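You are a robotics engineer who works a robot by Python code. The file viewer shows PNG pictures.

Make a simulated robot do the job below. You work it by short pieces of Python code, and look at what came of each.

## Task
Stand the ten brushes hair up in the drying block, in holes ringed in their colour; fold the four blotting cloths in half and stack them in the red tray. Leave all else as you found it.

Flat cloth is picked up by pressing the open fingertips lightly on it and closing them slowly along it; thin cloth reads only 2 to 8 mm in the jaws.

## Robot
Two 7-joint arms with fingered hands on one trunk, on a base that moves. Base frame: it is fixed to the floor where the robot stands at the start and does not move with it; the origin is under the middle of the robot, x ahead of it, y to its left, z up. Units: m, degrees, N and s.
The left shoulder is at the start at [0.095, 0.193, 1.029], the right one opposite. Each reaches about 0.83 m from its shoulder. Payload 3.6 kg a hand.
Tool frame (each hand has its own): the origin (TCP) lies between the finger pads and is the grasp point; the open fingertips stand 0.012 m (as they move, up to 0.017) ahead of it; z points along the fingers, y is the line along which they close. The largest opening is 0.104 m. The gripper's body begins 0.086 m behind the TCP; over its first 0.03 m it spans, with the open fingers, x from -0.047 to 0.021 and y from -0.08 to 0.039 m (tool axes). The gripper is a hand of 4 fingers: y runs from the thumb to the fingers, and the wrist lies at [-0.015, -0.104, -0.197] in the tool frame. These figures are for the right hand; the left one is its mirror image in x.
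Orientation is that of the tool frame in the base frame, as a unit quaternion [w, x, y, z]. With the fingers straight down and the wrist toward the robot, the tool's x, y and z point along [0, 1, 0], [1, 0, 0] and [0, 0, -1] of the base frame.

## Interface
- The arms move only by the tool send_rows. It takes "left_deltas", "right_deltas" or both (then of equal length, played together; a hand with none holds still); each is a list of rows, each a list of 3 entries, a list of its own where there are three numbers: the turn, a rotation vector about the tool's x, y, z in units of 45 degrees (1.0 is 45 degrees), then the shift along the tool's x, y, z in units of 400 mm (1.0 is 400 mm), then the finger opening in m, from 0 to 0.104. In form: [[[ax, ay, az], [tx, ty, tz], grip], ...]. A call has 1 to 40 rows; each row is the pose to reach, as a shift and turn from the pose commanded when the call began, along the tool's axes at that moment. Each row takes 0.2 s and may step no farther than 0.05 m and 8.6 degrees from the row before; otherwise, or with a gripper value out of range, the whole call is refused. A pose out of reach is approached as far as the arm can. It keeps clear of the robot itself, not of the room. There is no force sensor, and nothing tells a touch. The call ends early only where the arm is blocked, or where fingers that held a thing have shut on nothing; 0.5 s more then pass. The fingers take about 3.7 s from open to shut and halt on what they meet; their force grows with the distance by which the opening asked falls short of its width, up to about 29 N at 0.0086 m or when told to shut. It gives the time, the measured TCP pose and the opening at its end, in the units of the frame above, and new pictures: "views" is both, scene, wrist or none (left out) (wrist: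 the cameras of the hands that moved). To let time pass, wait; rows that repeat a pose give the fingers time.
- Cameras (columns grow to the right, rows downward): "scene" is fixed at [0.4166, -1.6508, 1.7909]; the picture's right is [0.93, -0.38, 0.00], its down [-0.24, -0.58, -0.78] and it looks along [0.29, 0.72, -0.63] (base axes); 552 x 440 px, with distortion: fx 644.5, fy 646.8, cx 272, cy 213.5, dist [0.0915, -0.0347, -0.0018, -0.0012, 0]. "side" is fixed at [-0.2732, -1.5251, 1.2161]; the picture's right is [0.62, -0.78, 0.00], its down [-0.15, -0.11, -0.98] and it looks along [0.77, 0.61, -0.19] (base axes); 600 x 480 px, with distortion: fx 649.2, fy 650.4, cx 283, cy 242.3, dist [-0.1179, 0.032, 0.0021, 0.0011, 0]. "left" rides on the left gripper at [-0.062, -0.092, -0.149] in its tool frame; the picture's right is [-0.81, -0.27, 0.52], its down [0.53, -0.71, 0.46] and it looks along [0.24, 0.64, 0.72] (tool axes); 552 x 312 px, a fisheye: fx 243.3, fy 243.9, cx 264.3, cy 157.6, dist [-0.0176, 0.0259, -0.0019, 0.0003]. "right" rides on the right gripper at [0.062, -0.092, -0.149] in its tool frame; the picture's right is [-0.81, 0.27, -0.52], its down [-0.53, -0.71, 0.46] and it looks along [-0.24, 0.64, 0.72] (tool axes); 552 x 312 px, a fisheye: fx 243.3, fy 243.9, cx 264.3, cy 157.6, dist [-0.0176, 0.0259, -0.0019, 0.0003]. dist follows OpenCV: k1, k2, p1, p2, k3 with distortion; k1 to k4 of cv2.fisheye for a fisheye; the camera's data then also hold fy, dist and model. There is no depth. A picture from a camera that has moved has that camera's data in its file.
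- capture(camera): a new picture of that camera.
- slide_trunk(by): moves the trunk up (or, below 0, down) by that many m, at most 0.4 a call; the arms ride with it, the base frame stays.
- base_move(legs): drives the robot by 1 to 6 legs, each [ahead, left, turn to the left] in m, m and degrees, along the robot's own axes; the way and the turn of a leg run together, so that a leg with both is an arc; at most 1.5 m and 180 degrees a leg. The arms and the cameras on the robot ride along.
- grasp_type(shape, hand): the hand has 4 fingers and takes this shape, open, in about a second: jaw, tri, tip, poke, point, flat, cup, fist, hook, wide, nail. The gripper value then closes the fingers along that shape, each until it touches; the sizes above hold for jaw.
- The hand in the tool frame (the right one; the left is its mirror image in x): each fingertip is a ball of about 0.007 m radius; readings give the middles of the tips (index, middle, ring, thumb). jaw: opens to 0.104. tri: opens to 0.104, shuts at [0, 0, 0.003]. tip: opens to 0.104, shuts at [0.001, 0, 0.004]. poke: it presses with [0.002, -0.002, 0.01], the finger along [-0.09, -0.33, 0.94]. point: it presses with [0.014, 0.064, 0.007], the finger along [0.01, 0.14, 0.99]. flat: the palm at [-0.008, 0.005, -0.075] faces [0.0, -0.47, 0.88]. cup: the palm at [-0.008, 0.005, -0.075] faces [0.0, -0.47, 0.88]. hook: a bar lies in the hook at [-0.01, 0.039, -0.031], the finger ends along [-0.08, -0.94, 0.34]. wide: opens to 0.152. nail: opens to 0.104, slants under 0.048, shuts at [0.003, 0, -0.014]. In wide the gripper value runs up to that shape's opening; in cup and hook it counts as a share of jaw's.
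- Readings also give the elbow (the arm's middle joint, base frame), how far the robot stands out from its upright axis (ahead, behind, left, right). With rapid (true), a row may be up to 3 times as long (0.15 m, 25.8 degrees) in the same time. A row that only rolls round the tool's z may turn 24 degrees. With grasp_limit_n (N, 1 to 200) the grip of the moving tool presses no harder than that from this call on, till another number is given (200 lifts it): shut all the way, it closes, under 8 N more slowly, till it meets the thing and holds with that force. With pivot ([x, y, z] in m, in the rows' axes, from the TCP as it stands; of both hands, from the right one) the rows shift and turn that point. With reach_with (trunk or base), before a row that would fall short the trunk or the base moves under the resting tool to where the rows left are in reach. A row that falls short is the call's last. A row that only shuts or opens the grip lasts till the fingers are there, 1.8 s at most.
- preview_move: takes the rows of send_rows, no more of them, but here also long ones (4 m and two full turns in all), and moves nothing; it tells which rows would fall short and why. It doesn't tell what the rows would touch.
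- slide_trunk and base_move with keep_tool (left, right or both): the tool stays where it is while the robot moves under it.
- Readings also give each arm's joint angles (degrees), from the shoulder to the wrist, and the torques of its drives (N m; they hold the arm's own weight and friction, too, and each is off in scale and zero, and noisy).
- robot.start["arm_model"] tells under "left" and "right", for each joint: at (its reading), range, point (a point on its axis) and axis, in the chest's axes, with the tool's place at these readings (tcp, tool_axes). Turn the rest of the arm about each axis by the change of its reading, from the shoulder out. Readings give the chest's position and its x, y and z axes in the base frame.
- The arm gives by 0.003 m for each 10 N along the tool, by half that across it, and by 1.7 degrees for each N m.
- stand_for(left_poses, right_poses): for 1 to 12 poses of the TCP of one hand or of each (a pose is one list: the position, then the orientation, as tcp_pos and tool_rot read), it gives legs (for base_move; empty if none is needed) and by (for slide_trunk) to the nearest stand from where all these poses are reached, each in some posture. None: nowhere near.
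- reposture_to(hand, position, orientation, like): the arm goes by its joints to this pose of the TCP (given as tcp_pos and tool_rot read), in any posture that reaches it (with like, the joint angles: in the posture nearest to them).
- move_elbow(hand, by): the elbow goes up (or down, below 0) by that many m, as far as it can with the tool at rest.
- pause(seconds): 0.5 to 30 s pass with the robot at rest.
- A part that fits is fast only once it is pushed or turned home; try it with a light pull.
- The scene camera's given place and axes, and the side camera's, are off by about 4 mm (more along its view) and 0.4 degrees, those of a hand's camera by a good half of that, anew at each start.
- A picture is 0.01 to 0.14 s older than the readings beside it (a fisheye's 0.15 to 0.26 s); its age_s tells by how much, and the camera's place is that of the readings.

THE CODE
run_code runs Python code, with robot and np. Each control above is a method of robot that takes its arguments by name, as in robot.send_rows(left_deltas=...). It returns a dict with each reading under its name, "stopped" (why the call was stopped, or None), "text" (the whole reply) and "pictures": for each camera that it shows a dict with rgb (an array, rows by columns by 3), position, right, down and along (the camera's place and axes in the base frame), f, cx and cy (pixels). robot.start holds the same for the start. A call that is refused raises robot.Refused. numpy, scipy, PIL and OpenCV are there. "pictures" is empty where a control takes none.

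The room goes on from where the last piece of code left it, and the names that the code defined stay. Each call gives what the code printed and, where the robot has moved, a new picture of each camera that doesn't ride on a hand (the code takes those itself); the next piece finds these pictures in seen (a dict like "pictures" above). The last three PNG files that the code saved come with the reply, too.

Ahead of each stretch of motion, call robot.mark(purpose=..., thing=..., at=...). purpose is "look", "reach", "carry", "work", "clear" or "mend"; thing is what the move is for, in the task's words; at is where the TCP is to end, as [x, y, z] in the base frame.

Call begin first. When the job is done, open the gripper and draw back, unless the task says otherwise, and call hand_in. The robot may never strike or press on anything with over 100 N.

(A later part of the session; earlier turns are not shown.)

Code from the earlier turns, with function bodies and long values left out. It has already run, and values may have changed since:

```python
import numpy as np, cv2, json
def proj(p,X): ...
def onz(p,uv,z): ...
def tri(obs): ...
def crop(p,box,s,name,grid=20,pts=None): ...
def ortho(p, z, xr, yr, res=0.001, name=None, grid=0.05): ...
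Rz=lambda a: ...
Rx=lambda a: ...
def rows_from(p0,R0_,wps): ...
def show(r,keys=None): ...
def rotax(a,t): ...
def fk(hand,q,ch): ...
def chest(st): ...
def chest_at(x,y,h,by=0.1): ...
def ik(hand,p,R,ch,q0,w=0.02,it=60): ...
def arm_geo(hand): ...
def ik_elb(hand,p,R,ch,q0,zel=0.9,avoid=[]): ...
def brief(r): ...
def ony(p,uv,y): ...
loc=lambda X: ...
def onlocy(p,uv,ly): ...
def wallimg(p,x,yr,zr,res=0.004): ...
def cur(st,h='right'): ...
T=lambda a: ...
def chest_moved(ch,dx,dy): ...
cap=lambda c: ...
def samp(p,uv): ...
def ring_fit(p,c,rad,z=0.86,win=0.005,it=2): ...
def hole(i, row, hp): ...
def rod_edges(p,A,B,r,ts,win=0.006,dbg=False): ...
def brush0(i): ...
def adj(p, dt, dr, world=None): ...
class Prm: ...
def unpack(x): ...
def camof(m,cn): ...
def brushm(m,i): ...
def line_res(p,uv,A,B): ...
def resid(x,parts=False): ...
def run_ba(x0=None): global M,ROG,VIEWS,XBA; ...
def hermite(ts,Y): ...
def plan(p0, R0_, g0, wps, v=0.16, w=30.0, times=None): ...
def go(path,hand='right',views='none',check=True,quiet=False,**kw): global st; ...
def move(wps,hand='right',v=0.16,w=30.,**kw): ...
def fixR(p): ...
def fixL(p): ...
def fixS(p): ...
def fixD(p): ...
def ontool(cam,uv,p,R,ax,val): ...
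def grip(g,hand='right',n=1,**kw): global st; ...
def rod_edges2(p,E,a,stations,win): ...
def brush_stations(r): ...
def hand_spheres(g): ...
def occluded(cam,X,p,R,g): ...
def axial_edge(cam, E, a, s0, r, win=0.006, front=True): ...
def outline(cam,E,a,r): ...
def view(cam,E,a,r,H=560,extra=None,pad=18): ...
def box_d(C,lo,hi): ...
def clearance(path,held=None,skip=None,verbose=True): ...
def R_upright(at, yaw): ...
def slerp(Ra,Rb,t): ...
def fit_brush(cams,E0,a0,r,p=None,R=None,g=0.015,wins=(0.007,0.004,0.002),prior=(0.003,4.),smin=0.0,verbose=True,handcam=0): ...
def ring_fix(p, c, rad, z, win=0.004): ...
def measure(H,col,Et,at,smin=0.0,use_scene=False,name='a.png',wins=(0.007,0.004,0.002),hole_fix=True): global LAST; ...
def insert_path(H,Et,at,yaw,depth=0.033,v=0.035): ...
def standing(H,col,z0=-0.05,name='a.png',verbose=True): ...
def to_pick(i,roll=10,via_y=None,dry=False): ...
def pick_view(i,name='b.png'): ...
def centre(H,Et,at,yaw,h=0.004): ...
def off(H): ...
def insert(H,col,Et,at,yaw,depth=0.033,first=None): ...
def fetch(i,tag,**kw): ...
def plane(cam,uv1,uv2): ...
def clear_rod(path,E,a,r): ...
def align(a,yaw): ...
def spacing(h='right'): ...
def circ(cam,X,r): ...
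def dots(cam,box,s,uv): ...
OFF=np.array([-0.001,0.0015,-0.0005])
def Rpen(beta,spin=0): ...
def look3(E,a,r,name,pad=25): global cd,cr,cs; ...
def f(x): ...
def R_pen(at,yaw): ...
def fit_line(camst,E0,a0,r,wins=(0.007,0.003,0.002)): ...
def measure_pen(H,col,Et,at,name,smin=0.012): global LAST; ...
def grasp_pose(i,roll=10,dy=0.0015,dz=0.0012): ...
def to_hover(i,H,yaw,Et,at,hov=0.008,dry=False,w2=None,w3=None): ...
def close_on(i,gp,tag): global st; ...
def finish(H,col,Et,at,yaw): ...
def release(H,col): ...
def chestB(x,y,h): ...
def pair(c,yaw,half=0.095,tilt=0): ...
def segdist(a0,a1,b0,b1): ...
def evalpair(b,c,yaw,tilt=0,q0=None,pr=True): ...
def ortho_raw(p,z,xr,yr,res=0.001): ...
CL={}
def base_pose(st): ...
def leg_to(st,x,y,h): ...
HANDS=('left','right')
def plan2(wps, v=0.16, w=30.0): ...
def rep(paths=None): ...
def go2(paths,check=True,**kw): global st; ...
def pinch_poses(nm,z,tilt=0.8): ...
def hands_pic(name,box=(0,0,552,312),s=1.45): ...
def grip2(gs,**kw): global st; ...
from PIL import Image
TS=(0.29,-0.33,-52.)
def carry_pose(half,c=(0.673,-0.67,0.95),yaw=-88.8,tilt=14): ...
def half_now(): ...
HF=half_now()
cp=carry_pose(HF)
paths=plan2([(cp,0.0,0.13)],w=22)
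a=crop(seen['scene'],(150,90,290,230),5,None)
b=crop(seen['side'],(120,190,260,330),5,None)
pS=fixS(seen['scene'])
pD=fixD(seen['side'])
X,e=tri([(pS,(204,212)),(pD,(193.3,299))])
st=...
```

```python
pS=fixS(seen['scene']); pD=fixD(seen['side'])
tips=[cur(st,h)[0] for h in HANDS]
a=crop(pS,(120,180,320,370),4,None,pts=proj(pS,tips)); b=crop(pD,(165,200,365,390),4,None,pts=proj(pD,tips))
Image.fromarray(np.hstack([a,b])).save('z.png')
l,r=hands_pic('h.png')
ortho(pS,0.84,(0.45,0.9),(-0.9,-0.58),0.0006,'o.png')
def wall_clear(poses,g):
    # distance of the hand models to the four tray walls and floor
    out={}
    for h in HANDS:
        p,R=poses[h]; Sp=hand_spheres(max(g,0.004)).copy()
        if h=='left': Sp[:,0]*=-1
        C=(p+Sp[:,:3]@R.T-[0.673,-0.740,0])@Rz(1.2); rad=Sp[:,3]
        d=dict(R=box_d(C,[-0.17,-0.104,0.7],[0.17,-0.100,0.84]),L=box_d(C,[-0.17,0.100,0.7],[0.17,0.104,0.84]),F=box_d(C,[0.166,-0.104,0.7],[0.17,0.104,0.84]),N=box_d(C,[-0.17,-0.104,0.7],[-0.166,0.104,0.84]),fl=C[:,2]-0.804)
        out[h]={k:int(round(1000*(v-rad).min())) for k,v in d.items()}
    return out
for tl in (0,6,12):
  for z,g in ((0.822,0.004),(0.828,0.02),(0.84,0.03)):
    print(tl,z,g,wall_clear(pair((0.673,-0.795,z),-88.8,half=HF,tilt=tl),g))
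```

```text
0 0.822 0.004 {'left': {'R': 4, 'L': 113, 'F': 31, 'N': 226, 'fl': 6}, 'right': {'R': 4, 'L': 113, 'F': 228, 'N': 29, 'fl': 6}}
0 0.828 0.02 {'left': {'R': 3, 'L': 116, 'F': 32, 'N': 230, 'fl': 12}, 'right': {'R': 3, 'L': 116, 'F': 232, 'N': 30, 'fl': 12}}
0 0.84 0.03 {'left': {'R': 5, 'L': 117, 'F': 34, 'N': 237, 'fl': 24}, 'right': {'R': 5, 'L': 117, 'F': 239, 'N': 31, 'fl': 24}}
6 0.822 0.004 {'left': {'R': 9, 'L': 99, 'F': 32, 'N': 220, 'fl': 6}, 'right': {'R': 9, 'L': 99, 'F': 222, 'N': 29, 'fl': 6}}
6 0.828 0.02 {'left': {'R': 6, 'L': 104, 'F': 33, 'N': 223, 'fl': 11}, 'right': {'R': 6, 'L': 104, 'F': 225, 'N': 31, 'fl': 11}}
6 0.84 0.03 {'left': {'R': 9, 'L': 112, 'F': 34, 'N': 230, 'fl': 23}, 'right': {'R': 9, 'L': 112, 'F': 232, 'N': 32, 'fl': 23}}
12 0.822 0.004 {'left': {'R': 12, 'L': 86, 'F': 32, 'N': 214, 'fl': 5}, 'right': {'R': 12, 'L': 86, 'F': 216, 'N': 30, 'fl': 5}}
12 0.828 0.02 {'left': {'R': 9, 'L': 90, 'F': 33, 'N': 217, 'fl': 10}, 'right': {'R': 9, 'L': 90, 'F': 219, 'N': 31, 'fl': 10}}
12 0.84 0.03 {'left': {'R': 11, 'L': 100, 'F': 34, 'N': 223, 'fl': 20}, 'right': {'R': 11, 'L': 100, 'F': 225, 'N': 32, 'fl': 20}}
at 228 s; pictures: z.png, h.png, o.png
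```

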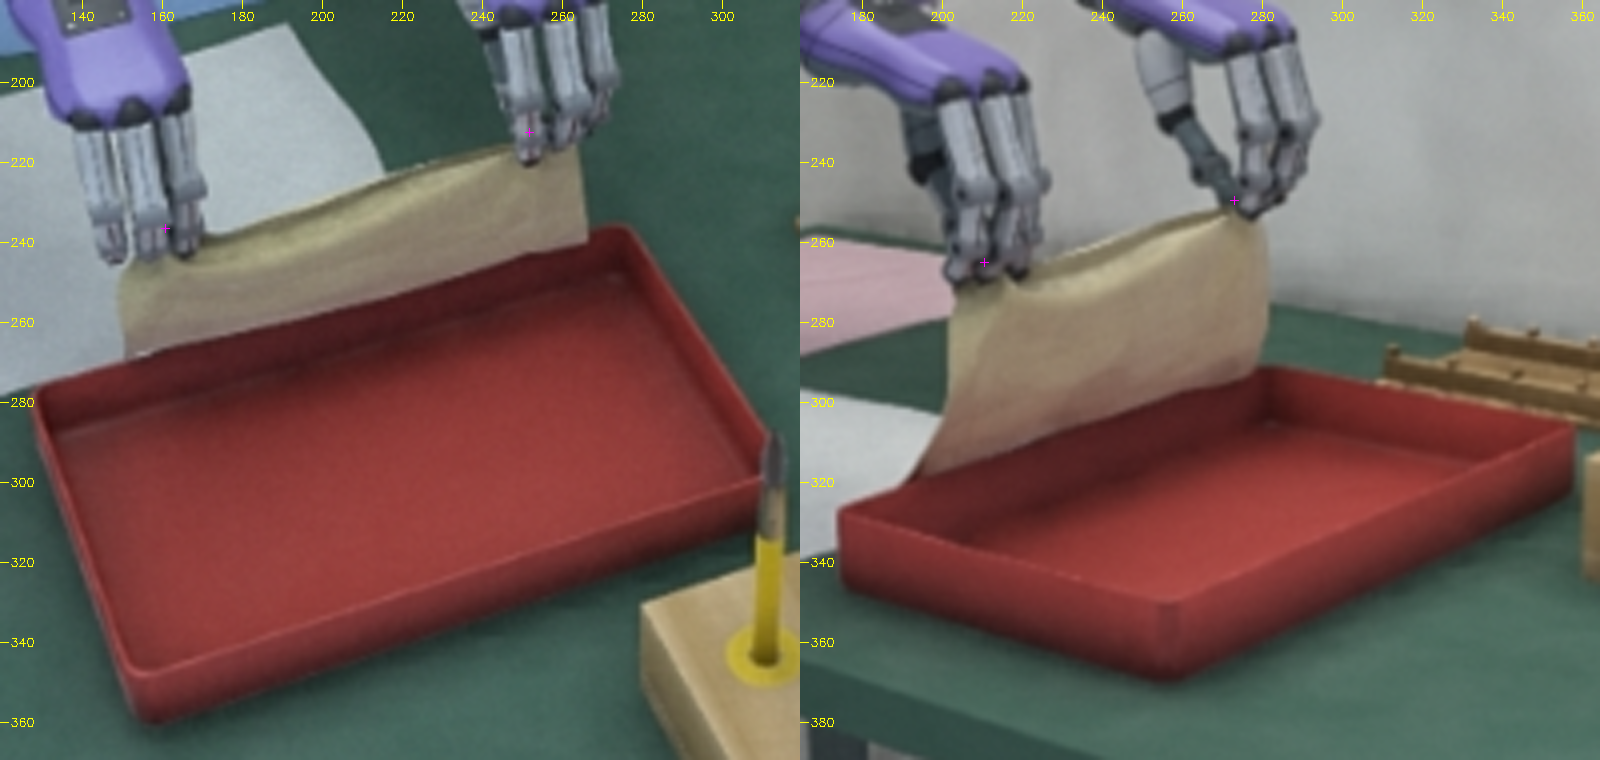

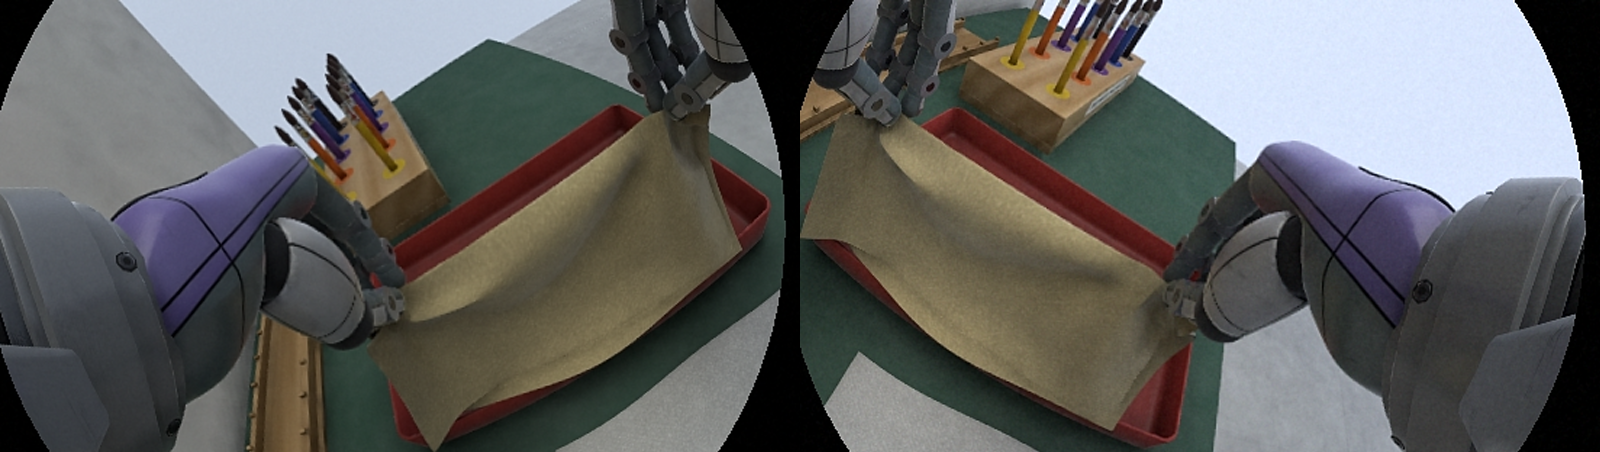

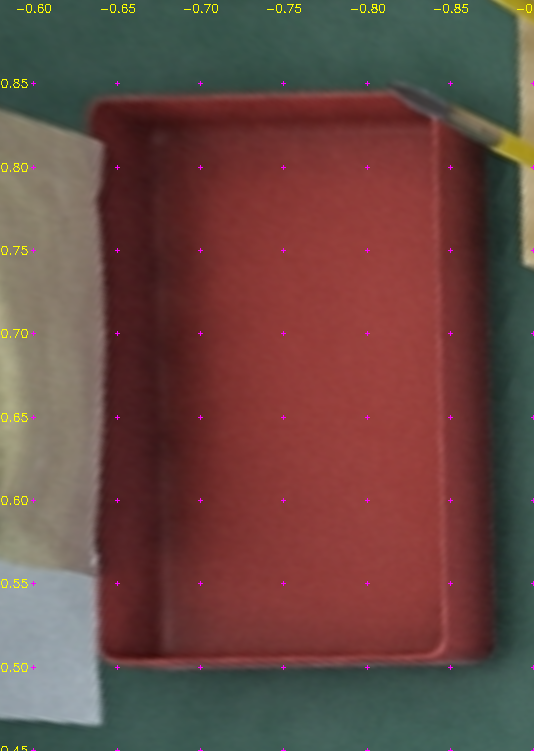

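```python
def lay(zs,xc=0.669,yend=-0.792):
    hf=half_now()
    W=[(-0.703,0.918,13,0.10),(-0.735,0.882,12,0.09),(-0.764,max(0.848,zs+0.03),11,0.08),(yend,zs+0.017,10,0.06)]
    return plan2([(pair((xc,y,z),-88.8,half=hf,tilt=tl),0.0,v) for y,z,tl,v in W])
robot.mark(purpose='carry',thing='yellow blotting cloth',at=[0.669,-0.792,0.821])
paths=lay(0.804)
for a in paths['right']: print(a[0])
go2(paths)
l,r=hands_pic('h.png')
pS=fixS(cap('scene')); pD=fixD(cap('side'))
a=crop(pS,(120,190,320,380),4,None); b=crop(pD,(165,220,365,410),4,None)
Image.fromarray(np.hstack([a,b])).save('z.png')
```

```text
[ 0.5775 -0.6763  0.9453]
[ 0.5745 -0.6888  0.9337]
[ 0.5724 -0.7024  0.9206]
[ 0.5723 -0.7139  0.9085]
[ 0.5723 -0.7258  0.895 ]
[ 0.5723 -0.7371  0.8819]
[ 0.5723 -0.7479  0.8691]
[ 0.5723 -0.7581  0.8568]
[ 0.5723 -0.7671  0.8469]
[ 0.5723 -0.776   0.838 ]
[ 0.5723 -0.7848  0.8296]
[ 0.5723 -0.7914  0.8234]
[ 0.5723 -0.794   0.821 ]
rows 13 t 231.1 stop None chest [0.3077, -0.3516, 1.2574]
   left [ 0.7649 -0.7903  0.8213] [-0.8 -0.3  0.3] open 0.0048 q [65.6, 16.0, -43.0, 50.2, 60.3, -39.3, -28.7] elb [0.668, -0.391, 1.055] 
      tips [[-0.0067, 0.0114, 0.0041], [0.0115, 0.0057, 0.0018], [0.0265, 0.0031, -0.0001], [-0.0004, -0.0022, 0.0]]
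   right [ 0.5713 -0.7942  0.8211] [-1.  -0.2  0.1] open 0.0056 q [47.5, 4.5, -47.4, 81.6, -23.5, -90.4, 79.8] elb [0.267, -0.617, 0.984] 
      tips [[0.0059, 0.011, 0.0043], [-0.0106, 0.0072, 0.0012], [-0.0269, 0.0059, -0.0004], [0.0019, -0.0001, -0.0001]]
at 231 s; pictures: scene, side, h.png, z.png
```

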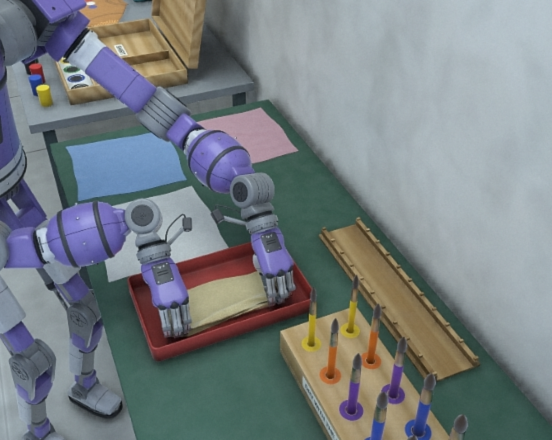

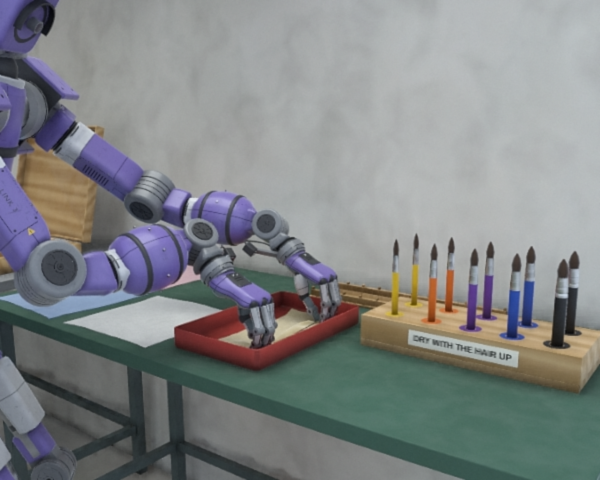

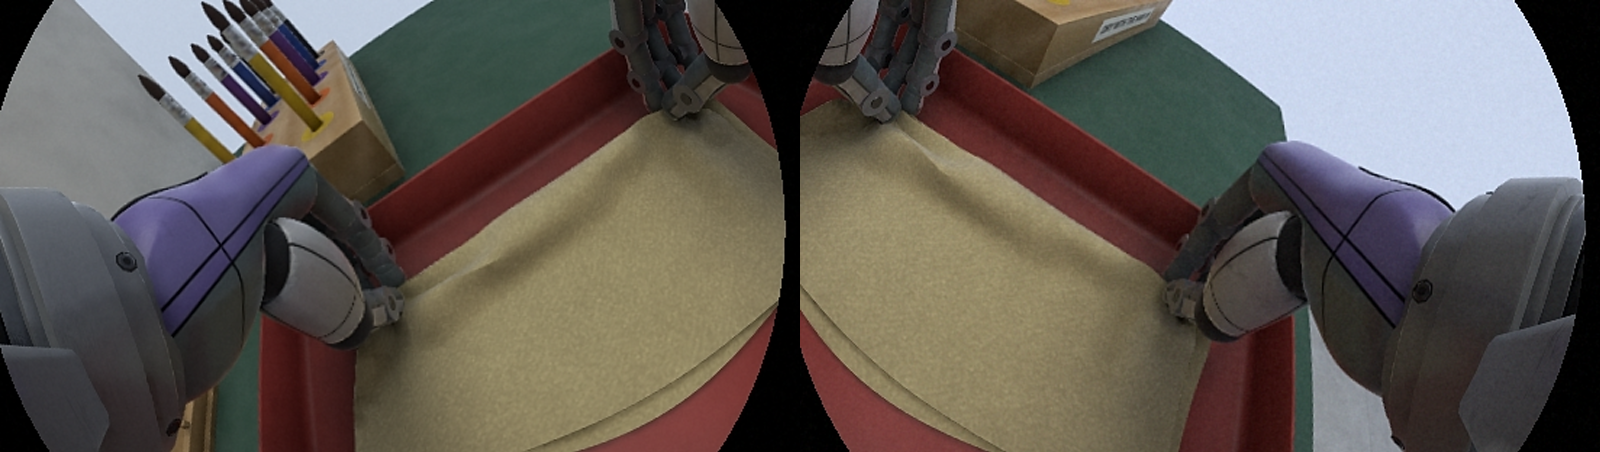

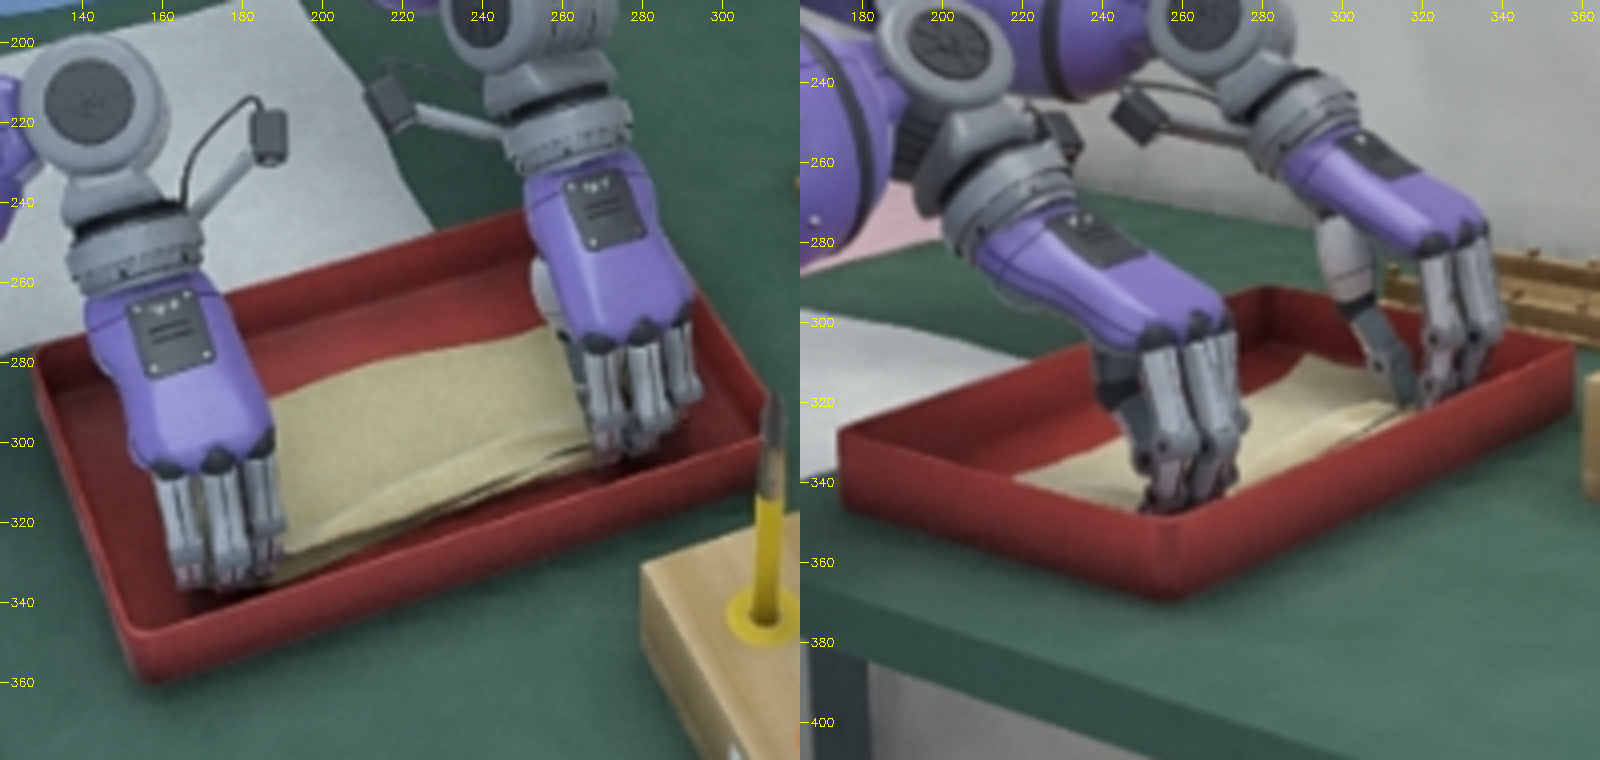

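```python
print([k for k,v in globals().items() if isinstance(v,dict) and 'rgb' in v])
print(CL, OFF)
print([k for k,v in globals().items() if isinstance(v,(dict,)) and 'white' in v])
p0=fixS(robot.start['pictures']['scene'])
o1=ortho(p0,0.802,(0.40,1.10),(-0.66,0.04),0.001,None)
o2=ortho(pS,0.802,(0.40,1.10),(-0.66,0.04),0.001,None)
Image.fromarray(np.hstack([o1,o2])).save('o.png')
for b in [(0.22,-0.10,-52),(0.22,-0.14,-52),(0.20,-0.14,-45),(0.18,-0.18,-45)]:
    q={h:st[h+'_joint angles'] for h in HANDS}
    q=evalpair(b,(0.601,-0.467,0.81),-88.2,tilt=0.8,q0=q)
```

```text
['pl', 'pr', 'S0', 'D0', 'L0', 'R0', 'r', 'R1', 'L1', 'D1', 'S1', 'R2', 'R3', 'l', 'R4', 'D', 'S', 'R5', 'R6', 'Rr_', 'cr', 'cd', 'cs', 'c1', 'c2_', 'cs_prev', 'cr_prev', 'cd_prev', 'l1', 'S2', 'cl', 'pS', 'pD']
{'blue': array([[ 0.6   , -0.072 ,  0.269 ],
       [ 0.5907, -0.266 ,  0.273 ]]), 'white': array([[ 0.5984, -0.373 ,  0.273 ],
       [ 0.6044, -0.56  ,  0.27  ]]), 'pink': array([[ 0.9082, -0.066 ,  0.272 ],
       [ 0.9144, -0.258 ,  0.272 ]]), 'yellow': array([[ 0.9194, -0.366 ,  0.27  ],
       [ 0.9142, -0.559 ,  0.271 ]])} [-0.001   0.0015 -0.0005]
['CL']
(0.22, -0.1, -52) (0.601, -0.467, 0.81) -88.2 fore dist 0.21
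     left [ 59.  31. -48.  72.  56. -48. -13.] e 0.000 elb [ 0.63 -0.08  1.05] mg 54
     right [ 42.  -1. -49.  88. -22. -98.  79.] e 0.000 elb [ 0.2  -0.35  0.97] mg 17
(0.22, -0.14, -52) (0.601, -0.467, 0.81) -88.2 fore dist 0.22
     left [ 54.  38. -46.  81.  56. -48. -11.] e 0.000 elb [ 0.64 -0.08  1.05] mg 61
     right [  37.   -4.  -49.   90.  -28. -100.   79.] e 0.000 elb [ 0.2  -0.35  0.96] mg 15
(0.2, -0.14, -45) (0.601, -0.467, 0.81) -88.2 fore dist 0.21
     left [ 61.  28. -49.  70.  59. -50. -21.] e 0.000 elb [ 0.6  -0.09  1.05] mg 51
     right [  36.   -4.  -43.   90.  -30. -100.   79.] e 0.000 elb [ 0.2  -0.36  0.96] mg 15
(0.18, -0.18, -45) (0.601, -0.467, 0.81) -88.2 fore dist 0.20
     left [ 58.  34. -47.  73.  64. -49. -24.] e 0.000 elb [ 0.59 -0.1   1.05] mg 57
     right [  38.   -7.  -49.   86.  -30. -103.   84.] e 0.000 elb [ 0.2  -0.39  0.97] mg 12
at 231 s; pictures: o.png
```

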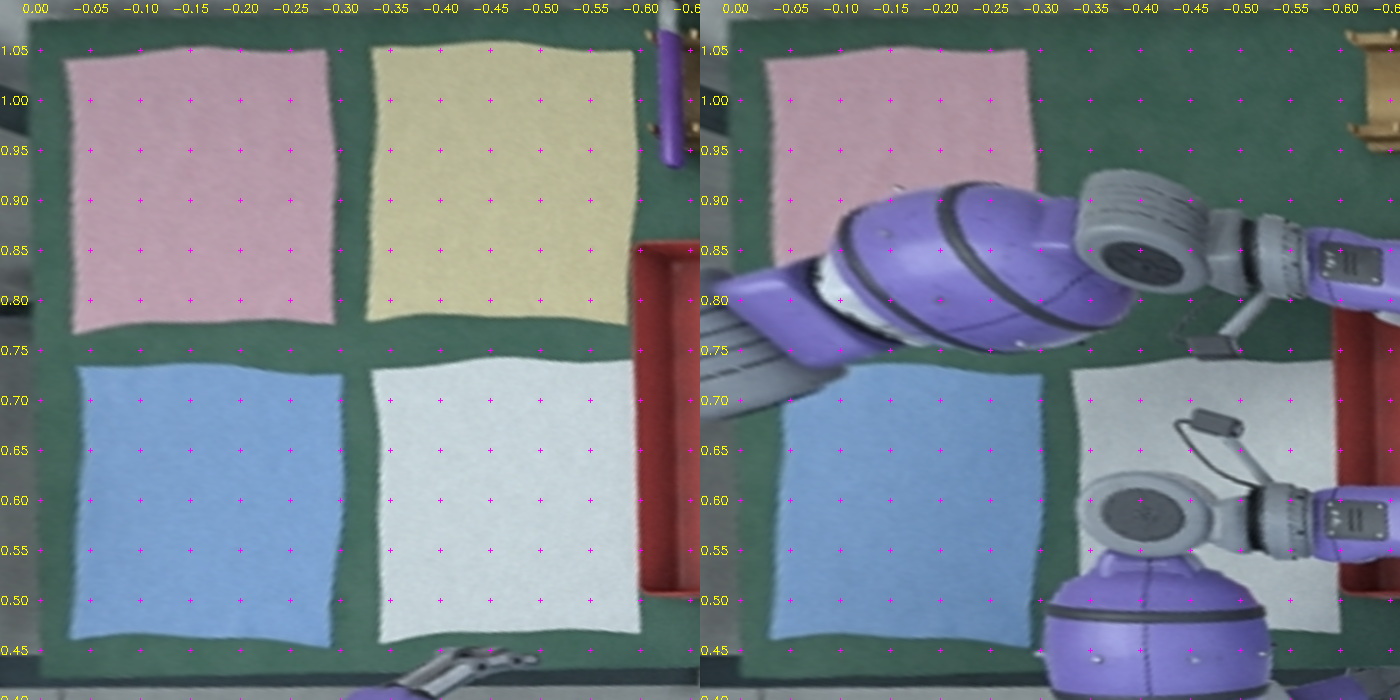

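```python
crop(pS,(0,100,160,440),3.5,'z.png')
print('foot',[np.round(Rz(52)@(onz(pS,uv,0.02)[0]-[0.29,-0.331,0]),3) for uv in [(122,402),(110,392),(115,414),(70,392),(85,388)]])
print('leg',onz(pS,(92,305),0.0))
crop(p0,(0,60,280,440),3,'z2.png')
```

```text
foot [array([0.087, 0.128, 0.02 ]), array([0.029, 0.138, 0.02 ]), array([0.097, 0.084, 0.02 ]), array([-0.082,  0.076,  0.02 ]), array([-0.051,  0.111,  0.02 ])]
leg [[0.4285 0.1549 0.    ]]
at 231 s; pictures: z.png, z2.png
```

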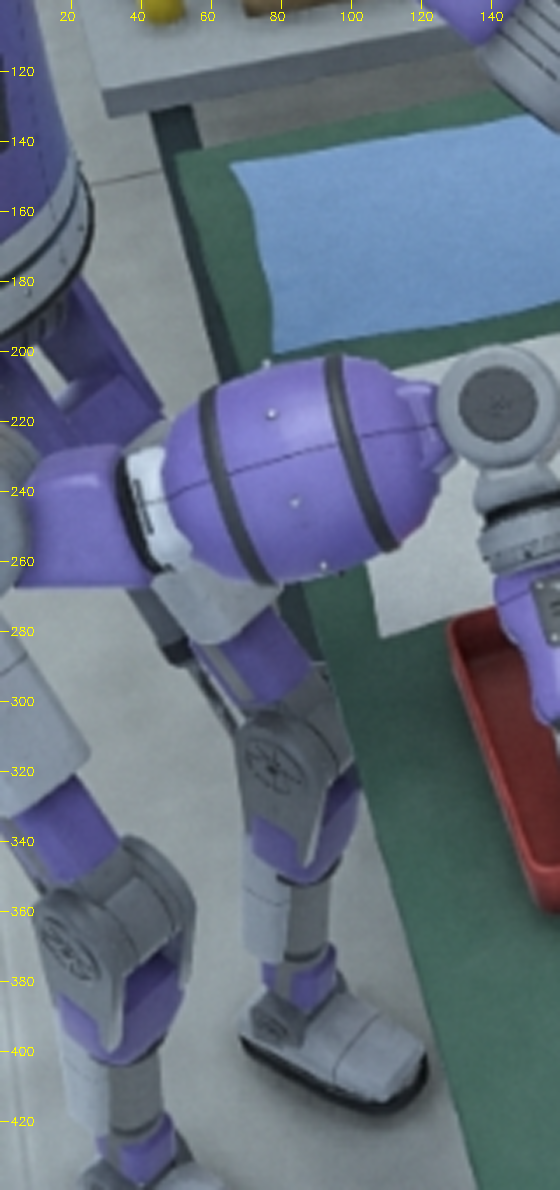

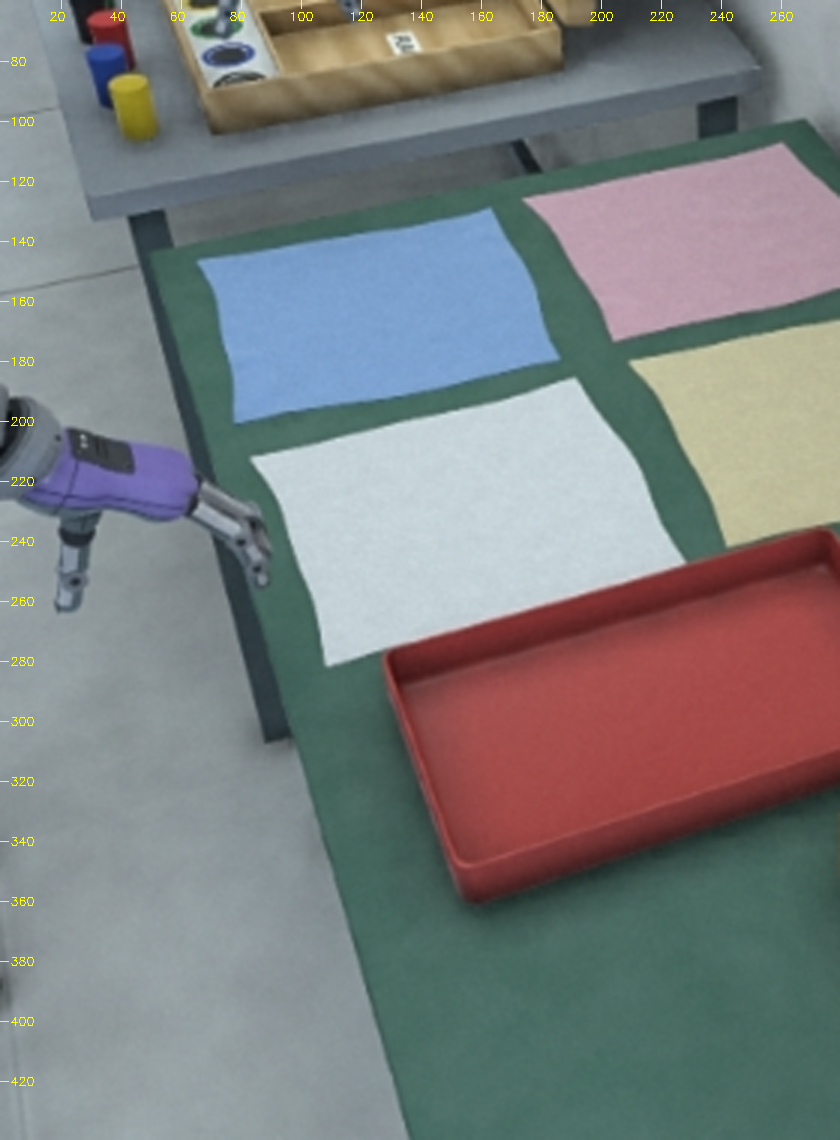

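```python
def local_pose(stand,c,yaw,half,tilt):
    (x0,y0),h0=base_pose(st); loc=Rz(-stand[2])@(np.array(c)-[stand[0],stand[1],0])
    return pair(Rz(h0)@loc+[x0,y0,0],yaw-stand[2]+h0,half=half,tilt=tilt)
def release(more,g=0.05):
    now={h:cur(st,h) for h in HANDS}
    up={h:(now[h][0]+[0,0.008,0.028],now[h][1]) for h in HANDS}
    P=plan2([(up,g,0.07)]+more,w=25)
    return {h:[(now[h][0],now[h][1],0.018)]+P[h] for h in HANDS}
WS=(0.21,-0.125,-52.)
hv=local_pose(WS,(0.601,-0.471,0.875),-88.4,0.097,5)
print(hv['left'][0],hv['right'][0])
paths=release([(hv,0.05,0.14)])
for a,b in zip(paths['left'],paths['right']): print(b[0],b[2],{h:min(v.values()) for h,v in wall_clear(dict(left=a[:2],right=b[:2]),min(b[2],0.035)).items()})
robot.mark(purpose='clear',thing='yellow blotting cloth',at=[float(v) for v in (hv['left'][0]+hv['right'][0])/2])
go2(paths)
l,r=hands_pic('h.png')
```

```text
[ 0.7798 -0.6718  0.875 ] [ 0.5859 -0.6778  0.875 ]
[ 0.5713 -0.7942  0.8211] 0.018 {'left': 4, 'right': 3}
[ 0.5713 -0.7931  0.827 ] 0.05 {'left': 5, 'right': 5}
[ 0.5713 -0.7901  0.8392] 0.05 {'left': 14, 'right': 14}
[ 0.5713 -0.786   0.8494] 0.05 {'left': 23, 'right': 23}
[ 0.5729 -0.7712  0.8565] 0.05 {'left': 38, 'right': 33}
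[ 0.5766 -0.7439  0.8634] 0.05 {'left': 39, 'right': 39}
[ 0.5809 -0.7132  0.8693] 0.05 {'left': 37, 'right': 45}
[ 0.5844 -0.6882  0.8734] 0.05 {'left': 27, 'right': 28}
[ 0.5859 -0.6778  0.875 ] 0.05 {'left': 23, 'right': 24}
rows 9 t 234.0 stop None chest [0.3078, -0.3514, 1.2574]
   left [ 0.7799 -0.6709  0.8747] [ 0.1  0.9 -0.3] open 0.049 q [55.1, 38.0, -39.3, 86.0, 57.2, -53.5, -11.7] elb [0.714, -0.27, 1.055] 
      tips [[-0.0062, 0.0315, 0.0041], [0.0107, 0.0315, 0.0038], [0.0282, 0.0328, -0.0006], [0.0001, -0.0335, 0.0032]]
   right [ 0.5863 -0.6776  0.8753] [0.4 0.2 0.3] open 0.0488 q [47.0, -1.5, -55.2, 95.4, -21.9, -110.6, 80.1] elb [0.291, -0.59, 0.982] 
      tips [[0.0062, 0.032, 0.0044], [-0.0107, 0.0325, 0.0033], [-0.0263, 0.0326, -0.0006], [0.0005, -0.0331, 0.0021]]
at 234 s; pictures: scene, side, h.png
```

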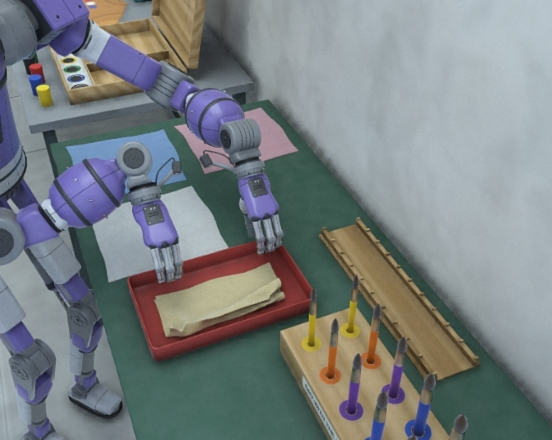

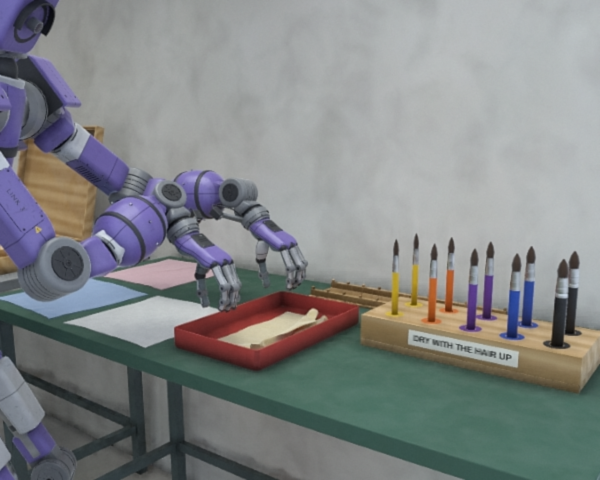

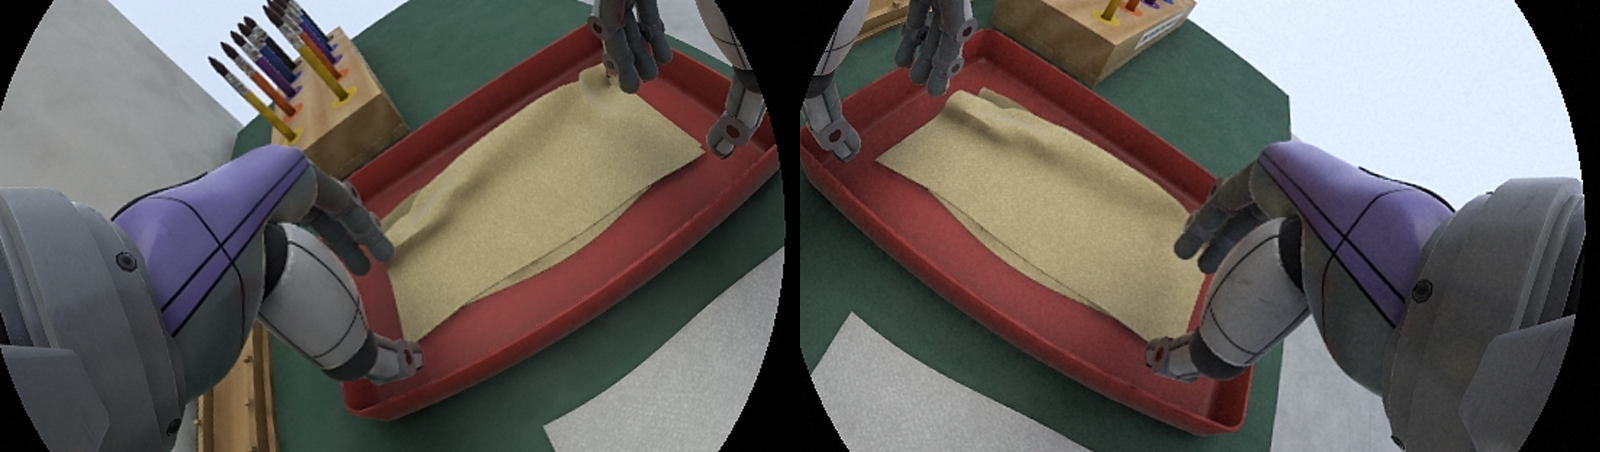

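```python
def tray_view(z=0.808,name='o.png',hands=None):
    pS=fixS(cap('scene')); pD=fixD(cap('side'))
    ims=[ortho(pS,z,(0.49,0.86),(-0.86,-0.62),0.0005,None)]
    if hands:
        ims+= [ortho(fixL(hands[0]),z,(0.49,0.86),(-0.86,-0.62),0.0005,None),ortho(fixR(hands[1]),z,(0.49,0.86),(-0.86,-0.62),0.0005,None)]
    Image.fromarray(np.hstack(ims)).save(name)
    a=crop(pS,(130,240,310,360),4.4,None); b=crop(pD,(200,280,350,380),5.28,None)
    Image.fromarray(np.hstack([a,b[:a.shape[0]]])).save('z.png')
    return pS,pD
pS,pD=tray_view(hands=(l,r))
```

```text
at 234 s; pictures: o.png, z.png
```

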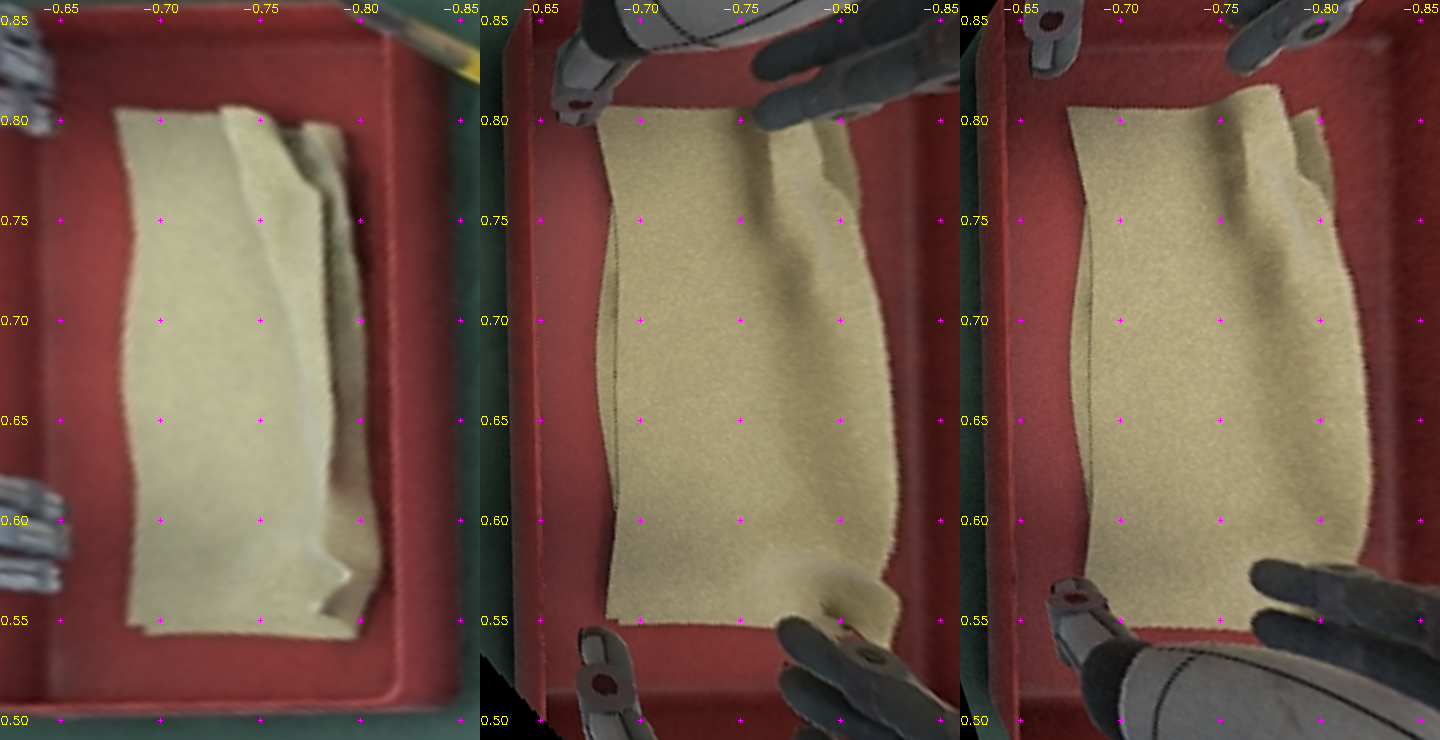

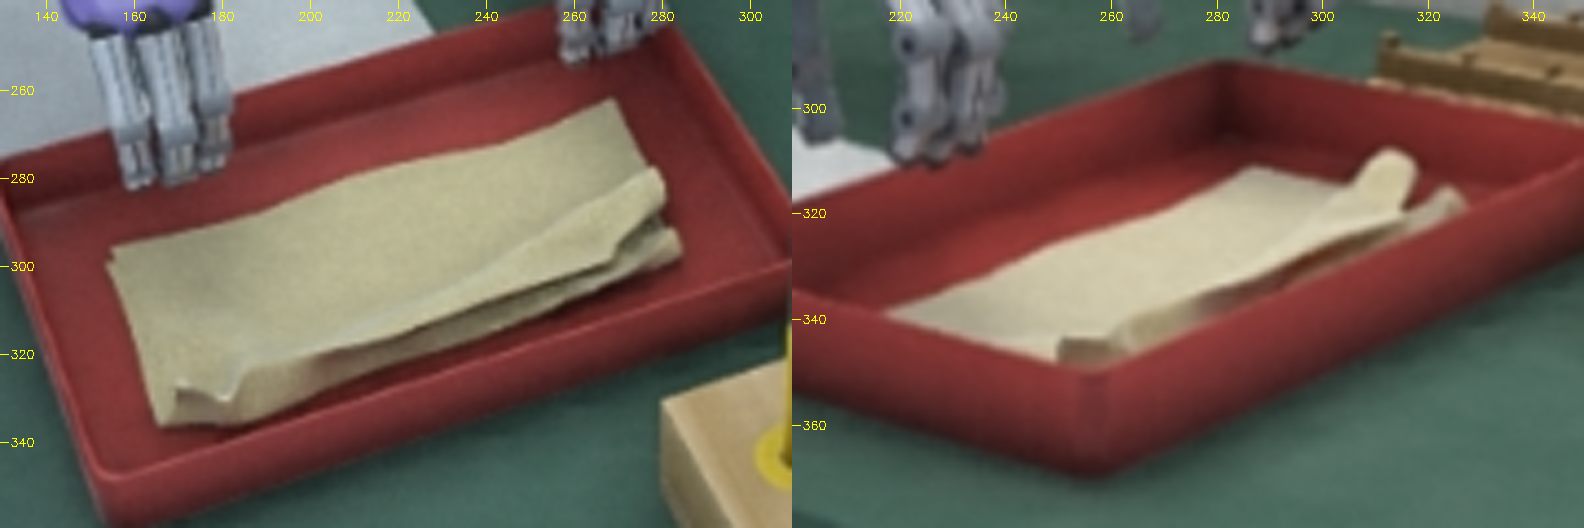

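```python
for a,b in [((278,277.5),(313,307.5)),((169.5,327.5),(250,344)),((182,329.5),(259.5,343.5)),((268.5,262),(287,311)),((155,295.5),(217.5,339)),((281,291.5),(324,315)),((268,297.5),(315,319.5))]:
    print(tri([(pS,a),(pD,b)]))
Image.fromarray(np.hstack([crop(l,(240,30,460,250),3.6,None),crop(r,(40,30,260,250),3.6,None)])).save('h.png')
```

```text
(array([ 0.7963, -0.7542,  0.8322]), [array([0.2, 0.3]), array([-0.3, -0.3])])
(array([ 0.5507, -0.7944,  0.8271]), [array([-0.3, -0.4]), array([0.4, 0.3])])
(array([ 0.5718, -0.8011,  0.8221]), [array([-1. , -1.4]), array([1.4, 1.1])])
(array([ 0.8048, -0.6783,  0.8083]), [array([0. , 0.1]), array([-0.1, -0.1])])
(array([ 0.5482, -0.7075,  0.8238]), [array([2. , 2.7]), array([-2.9, -2.4])])
(array([ 0.7899, -0.7868,  0.8236]), [array([0.3, 0.5]), array([-0.5, -0.4])])
(array([ 0.7596, -0.7872,  0.8203]), [array([-0.2, -0.2]), array([0.2, 0.1])])
at 234 s; pictures: h.png
```

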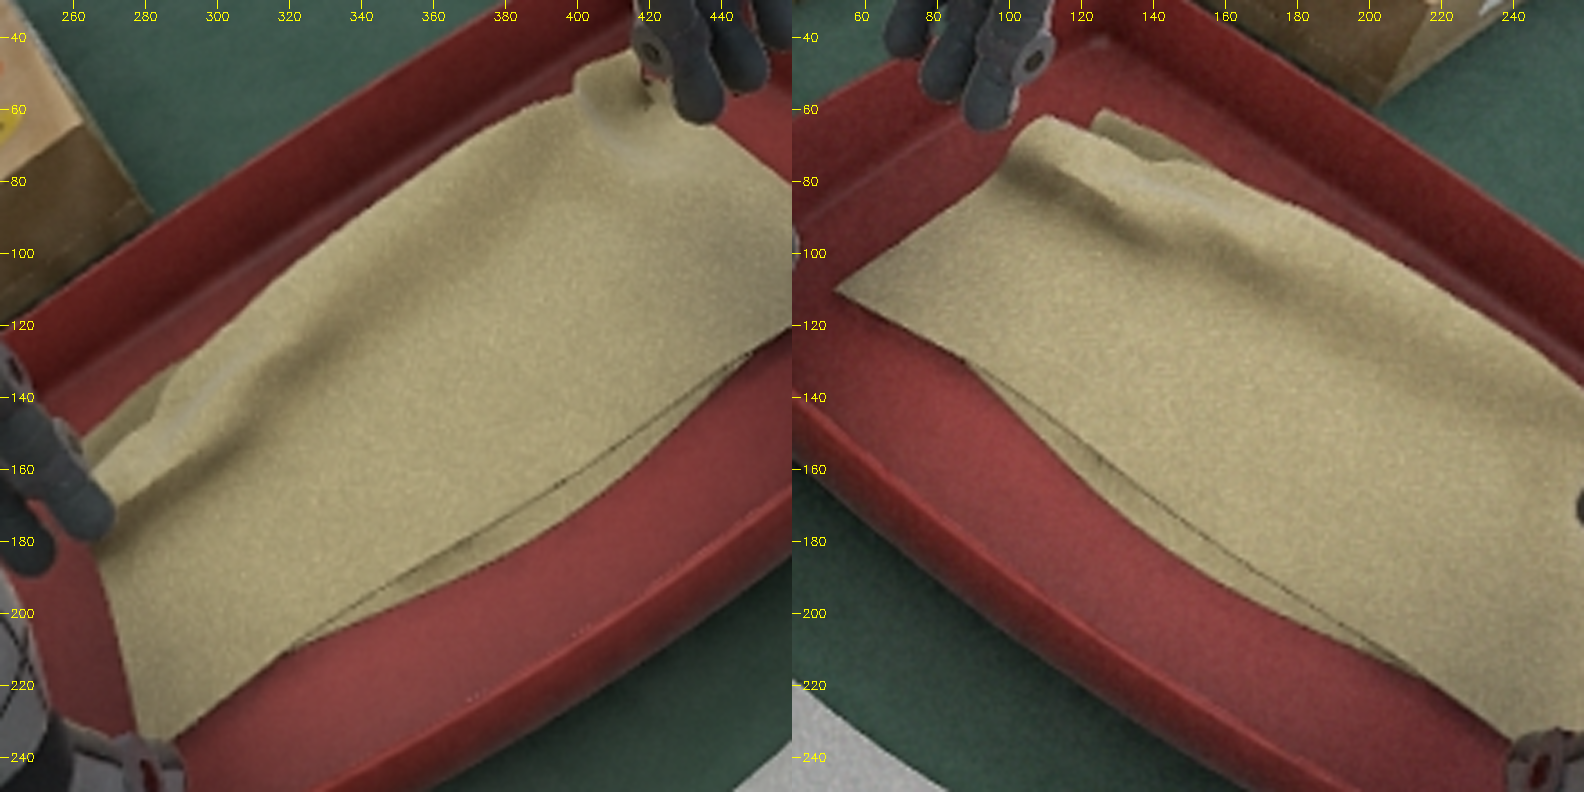

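```python
robot.mark(purpose='reach',thing='white blotting cloth',at=[0.601,-0.471,0.81])
leg=leg_to(st,*WS); leg[2]=0.0 if abs(leg[2])<0.5 else leg[2]; print(leg)
st=robot.base_move(legs=[leg]); brief(st)
l,r=hands_pic('h.png')
pS=fixS(cap('scene'))
xr,yr=(0.43,0.77),(-0.64,-0.30)
Image.fromarray(np.hstack([ortho(p,0.802,xr,yr,0.00065,None) for p in (fixL(l),fixR(r),p0)])).save('o.png')
```

```text
[-0.21112062801786152, 0.06273031261887542, 0.0]
{'stopped': "stopped in leg 1: the robot was blocked (the scanner: something stands in the base's way); the commanded pose is now the measured one", 'clock': 239.8, 'robot x, y, heading': [0.2408, -0.1964, -51.7], 'chest position': [0.2549, -0.2182, 1.2574], 'stands out': [0.64, 0.26, 0.45, 0.26]}
left [0.7272, -0.5373, 0.8749] [0.045, 0.999, 0.019, 0.0] 0.049 [55.2, 37.9, -39.3, 86.1, 56.7, -53.7, -10.9] elb [0.661, -0.136, 1.055]
right [0.5338, -0.5444, 0.8754] [0.043, 0.999, 0.019, -0.001] 0.0488 [47.0, -1.5, -55.0, 95.4, -21.9, -110.5, 80.0] elb [0.239, -0.457, 0.982]
at 240 s; pictures: scene, side, h.png, o.png
```

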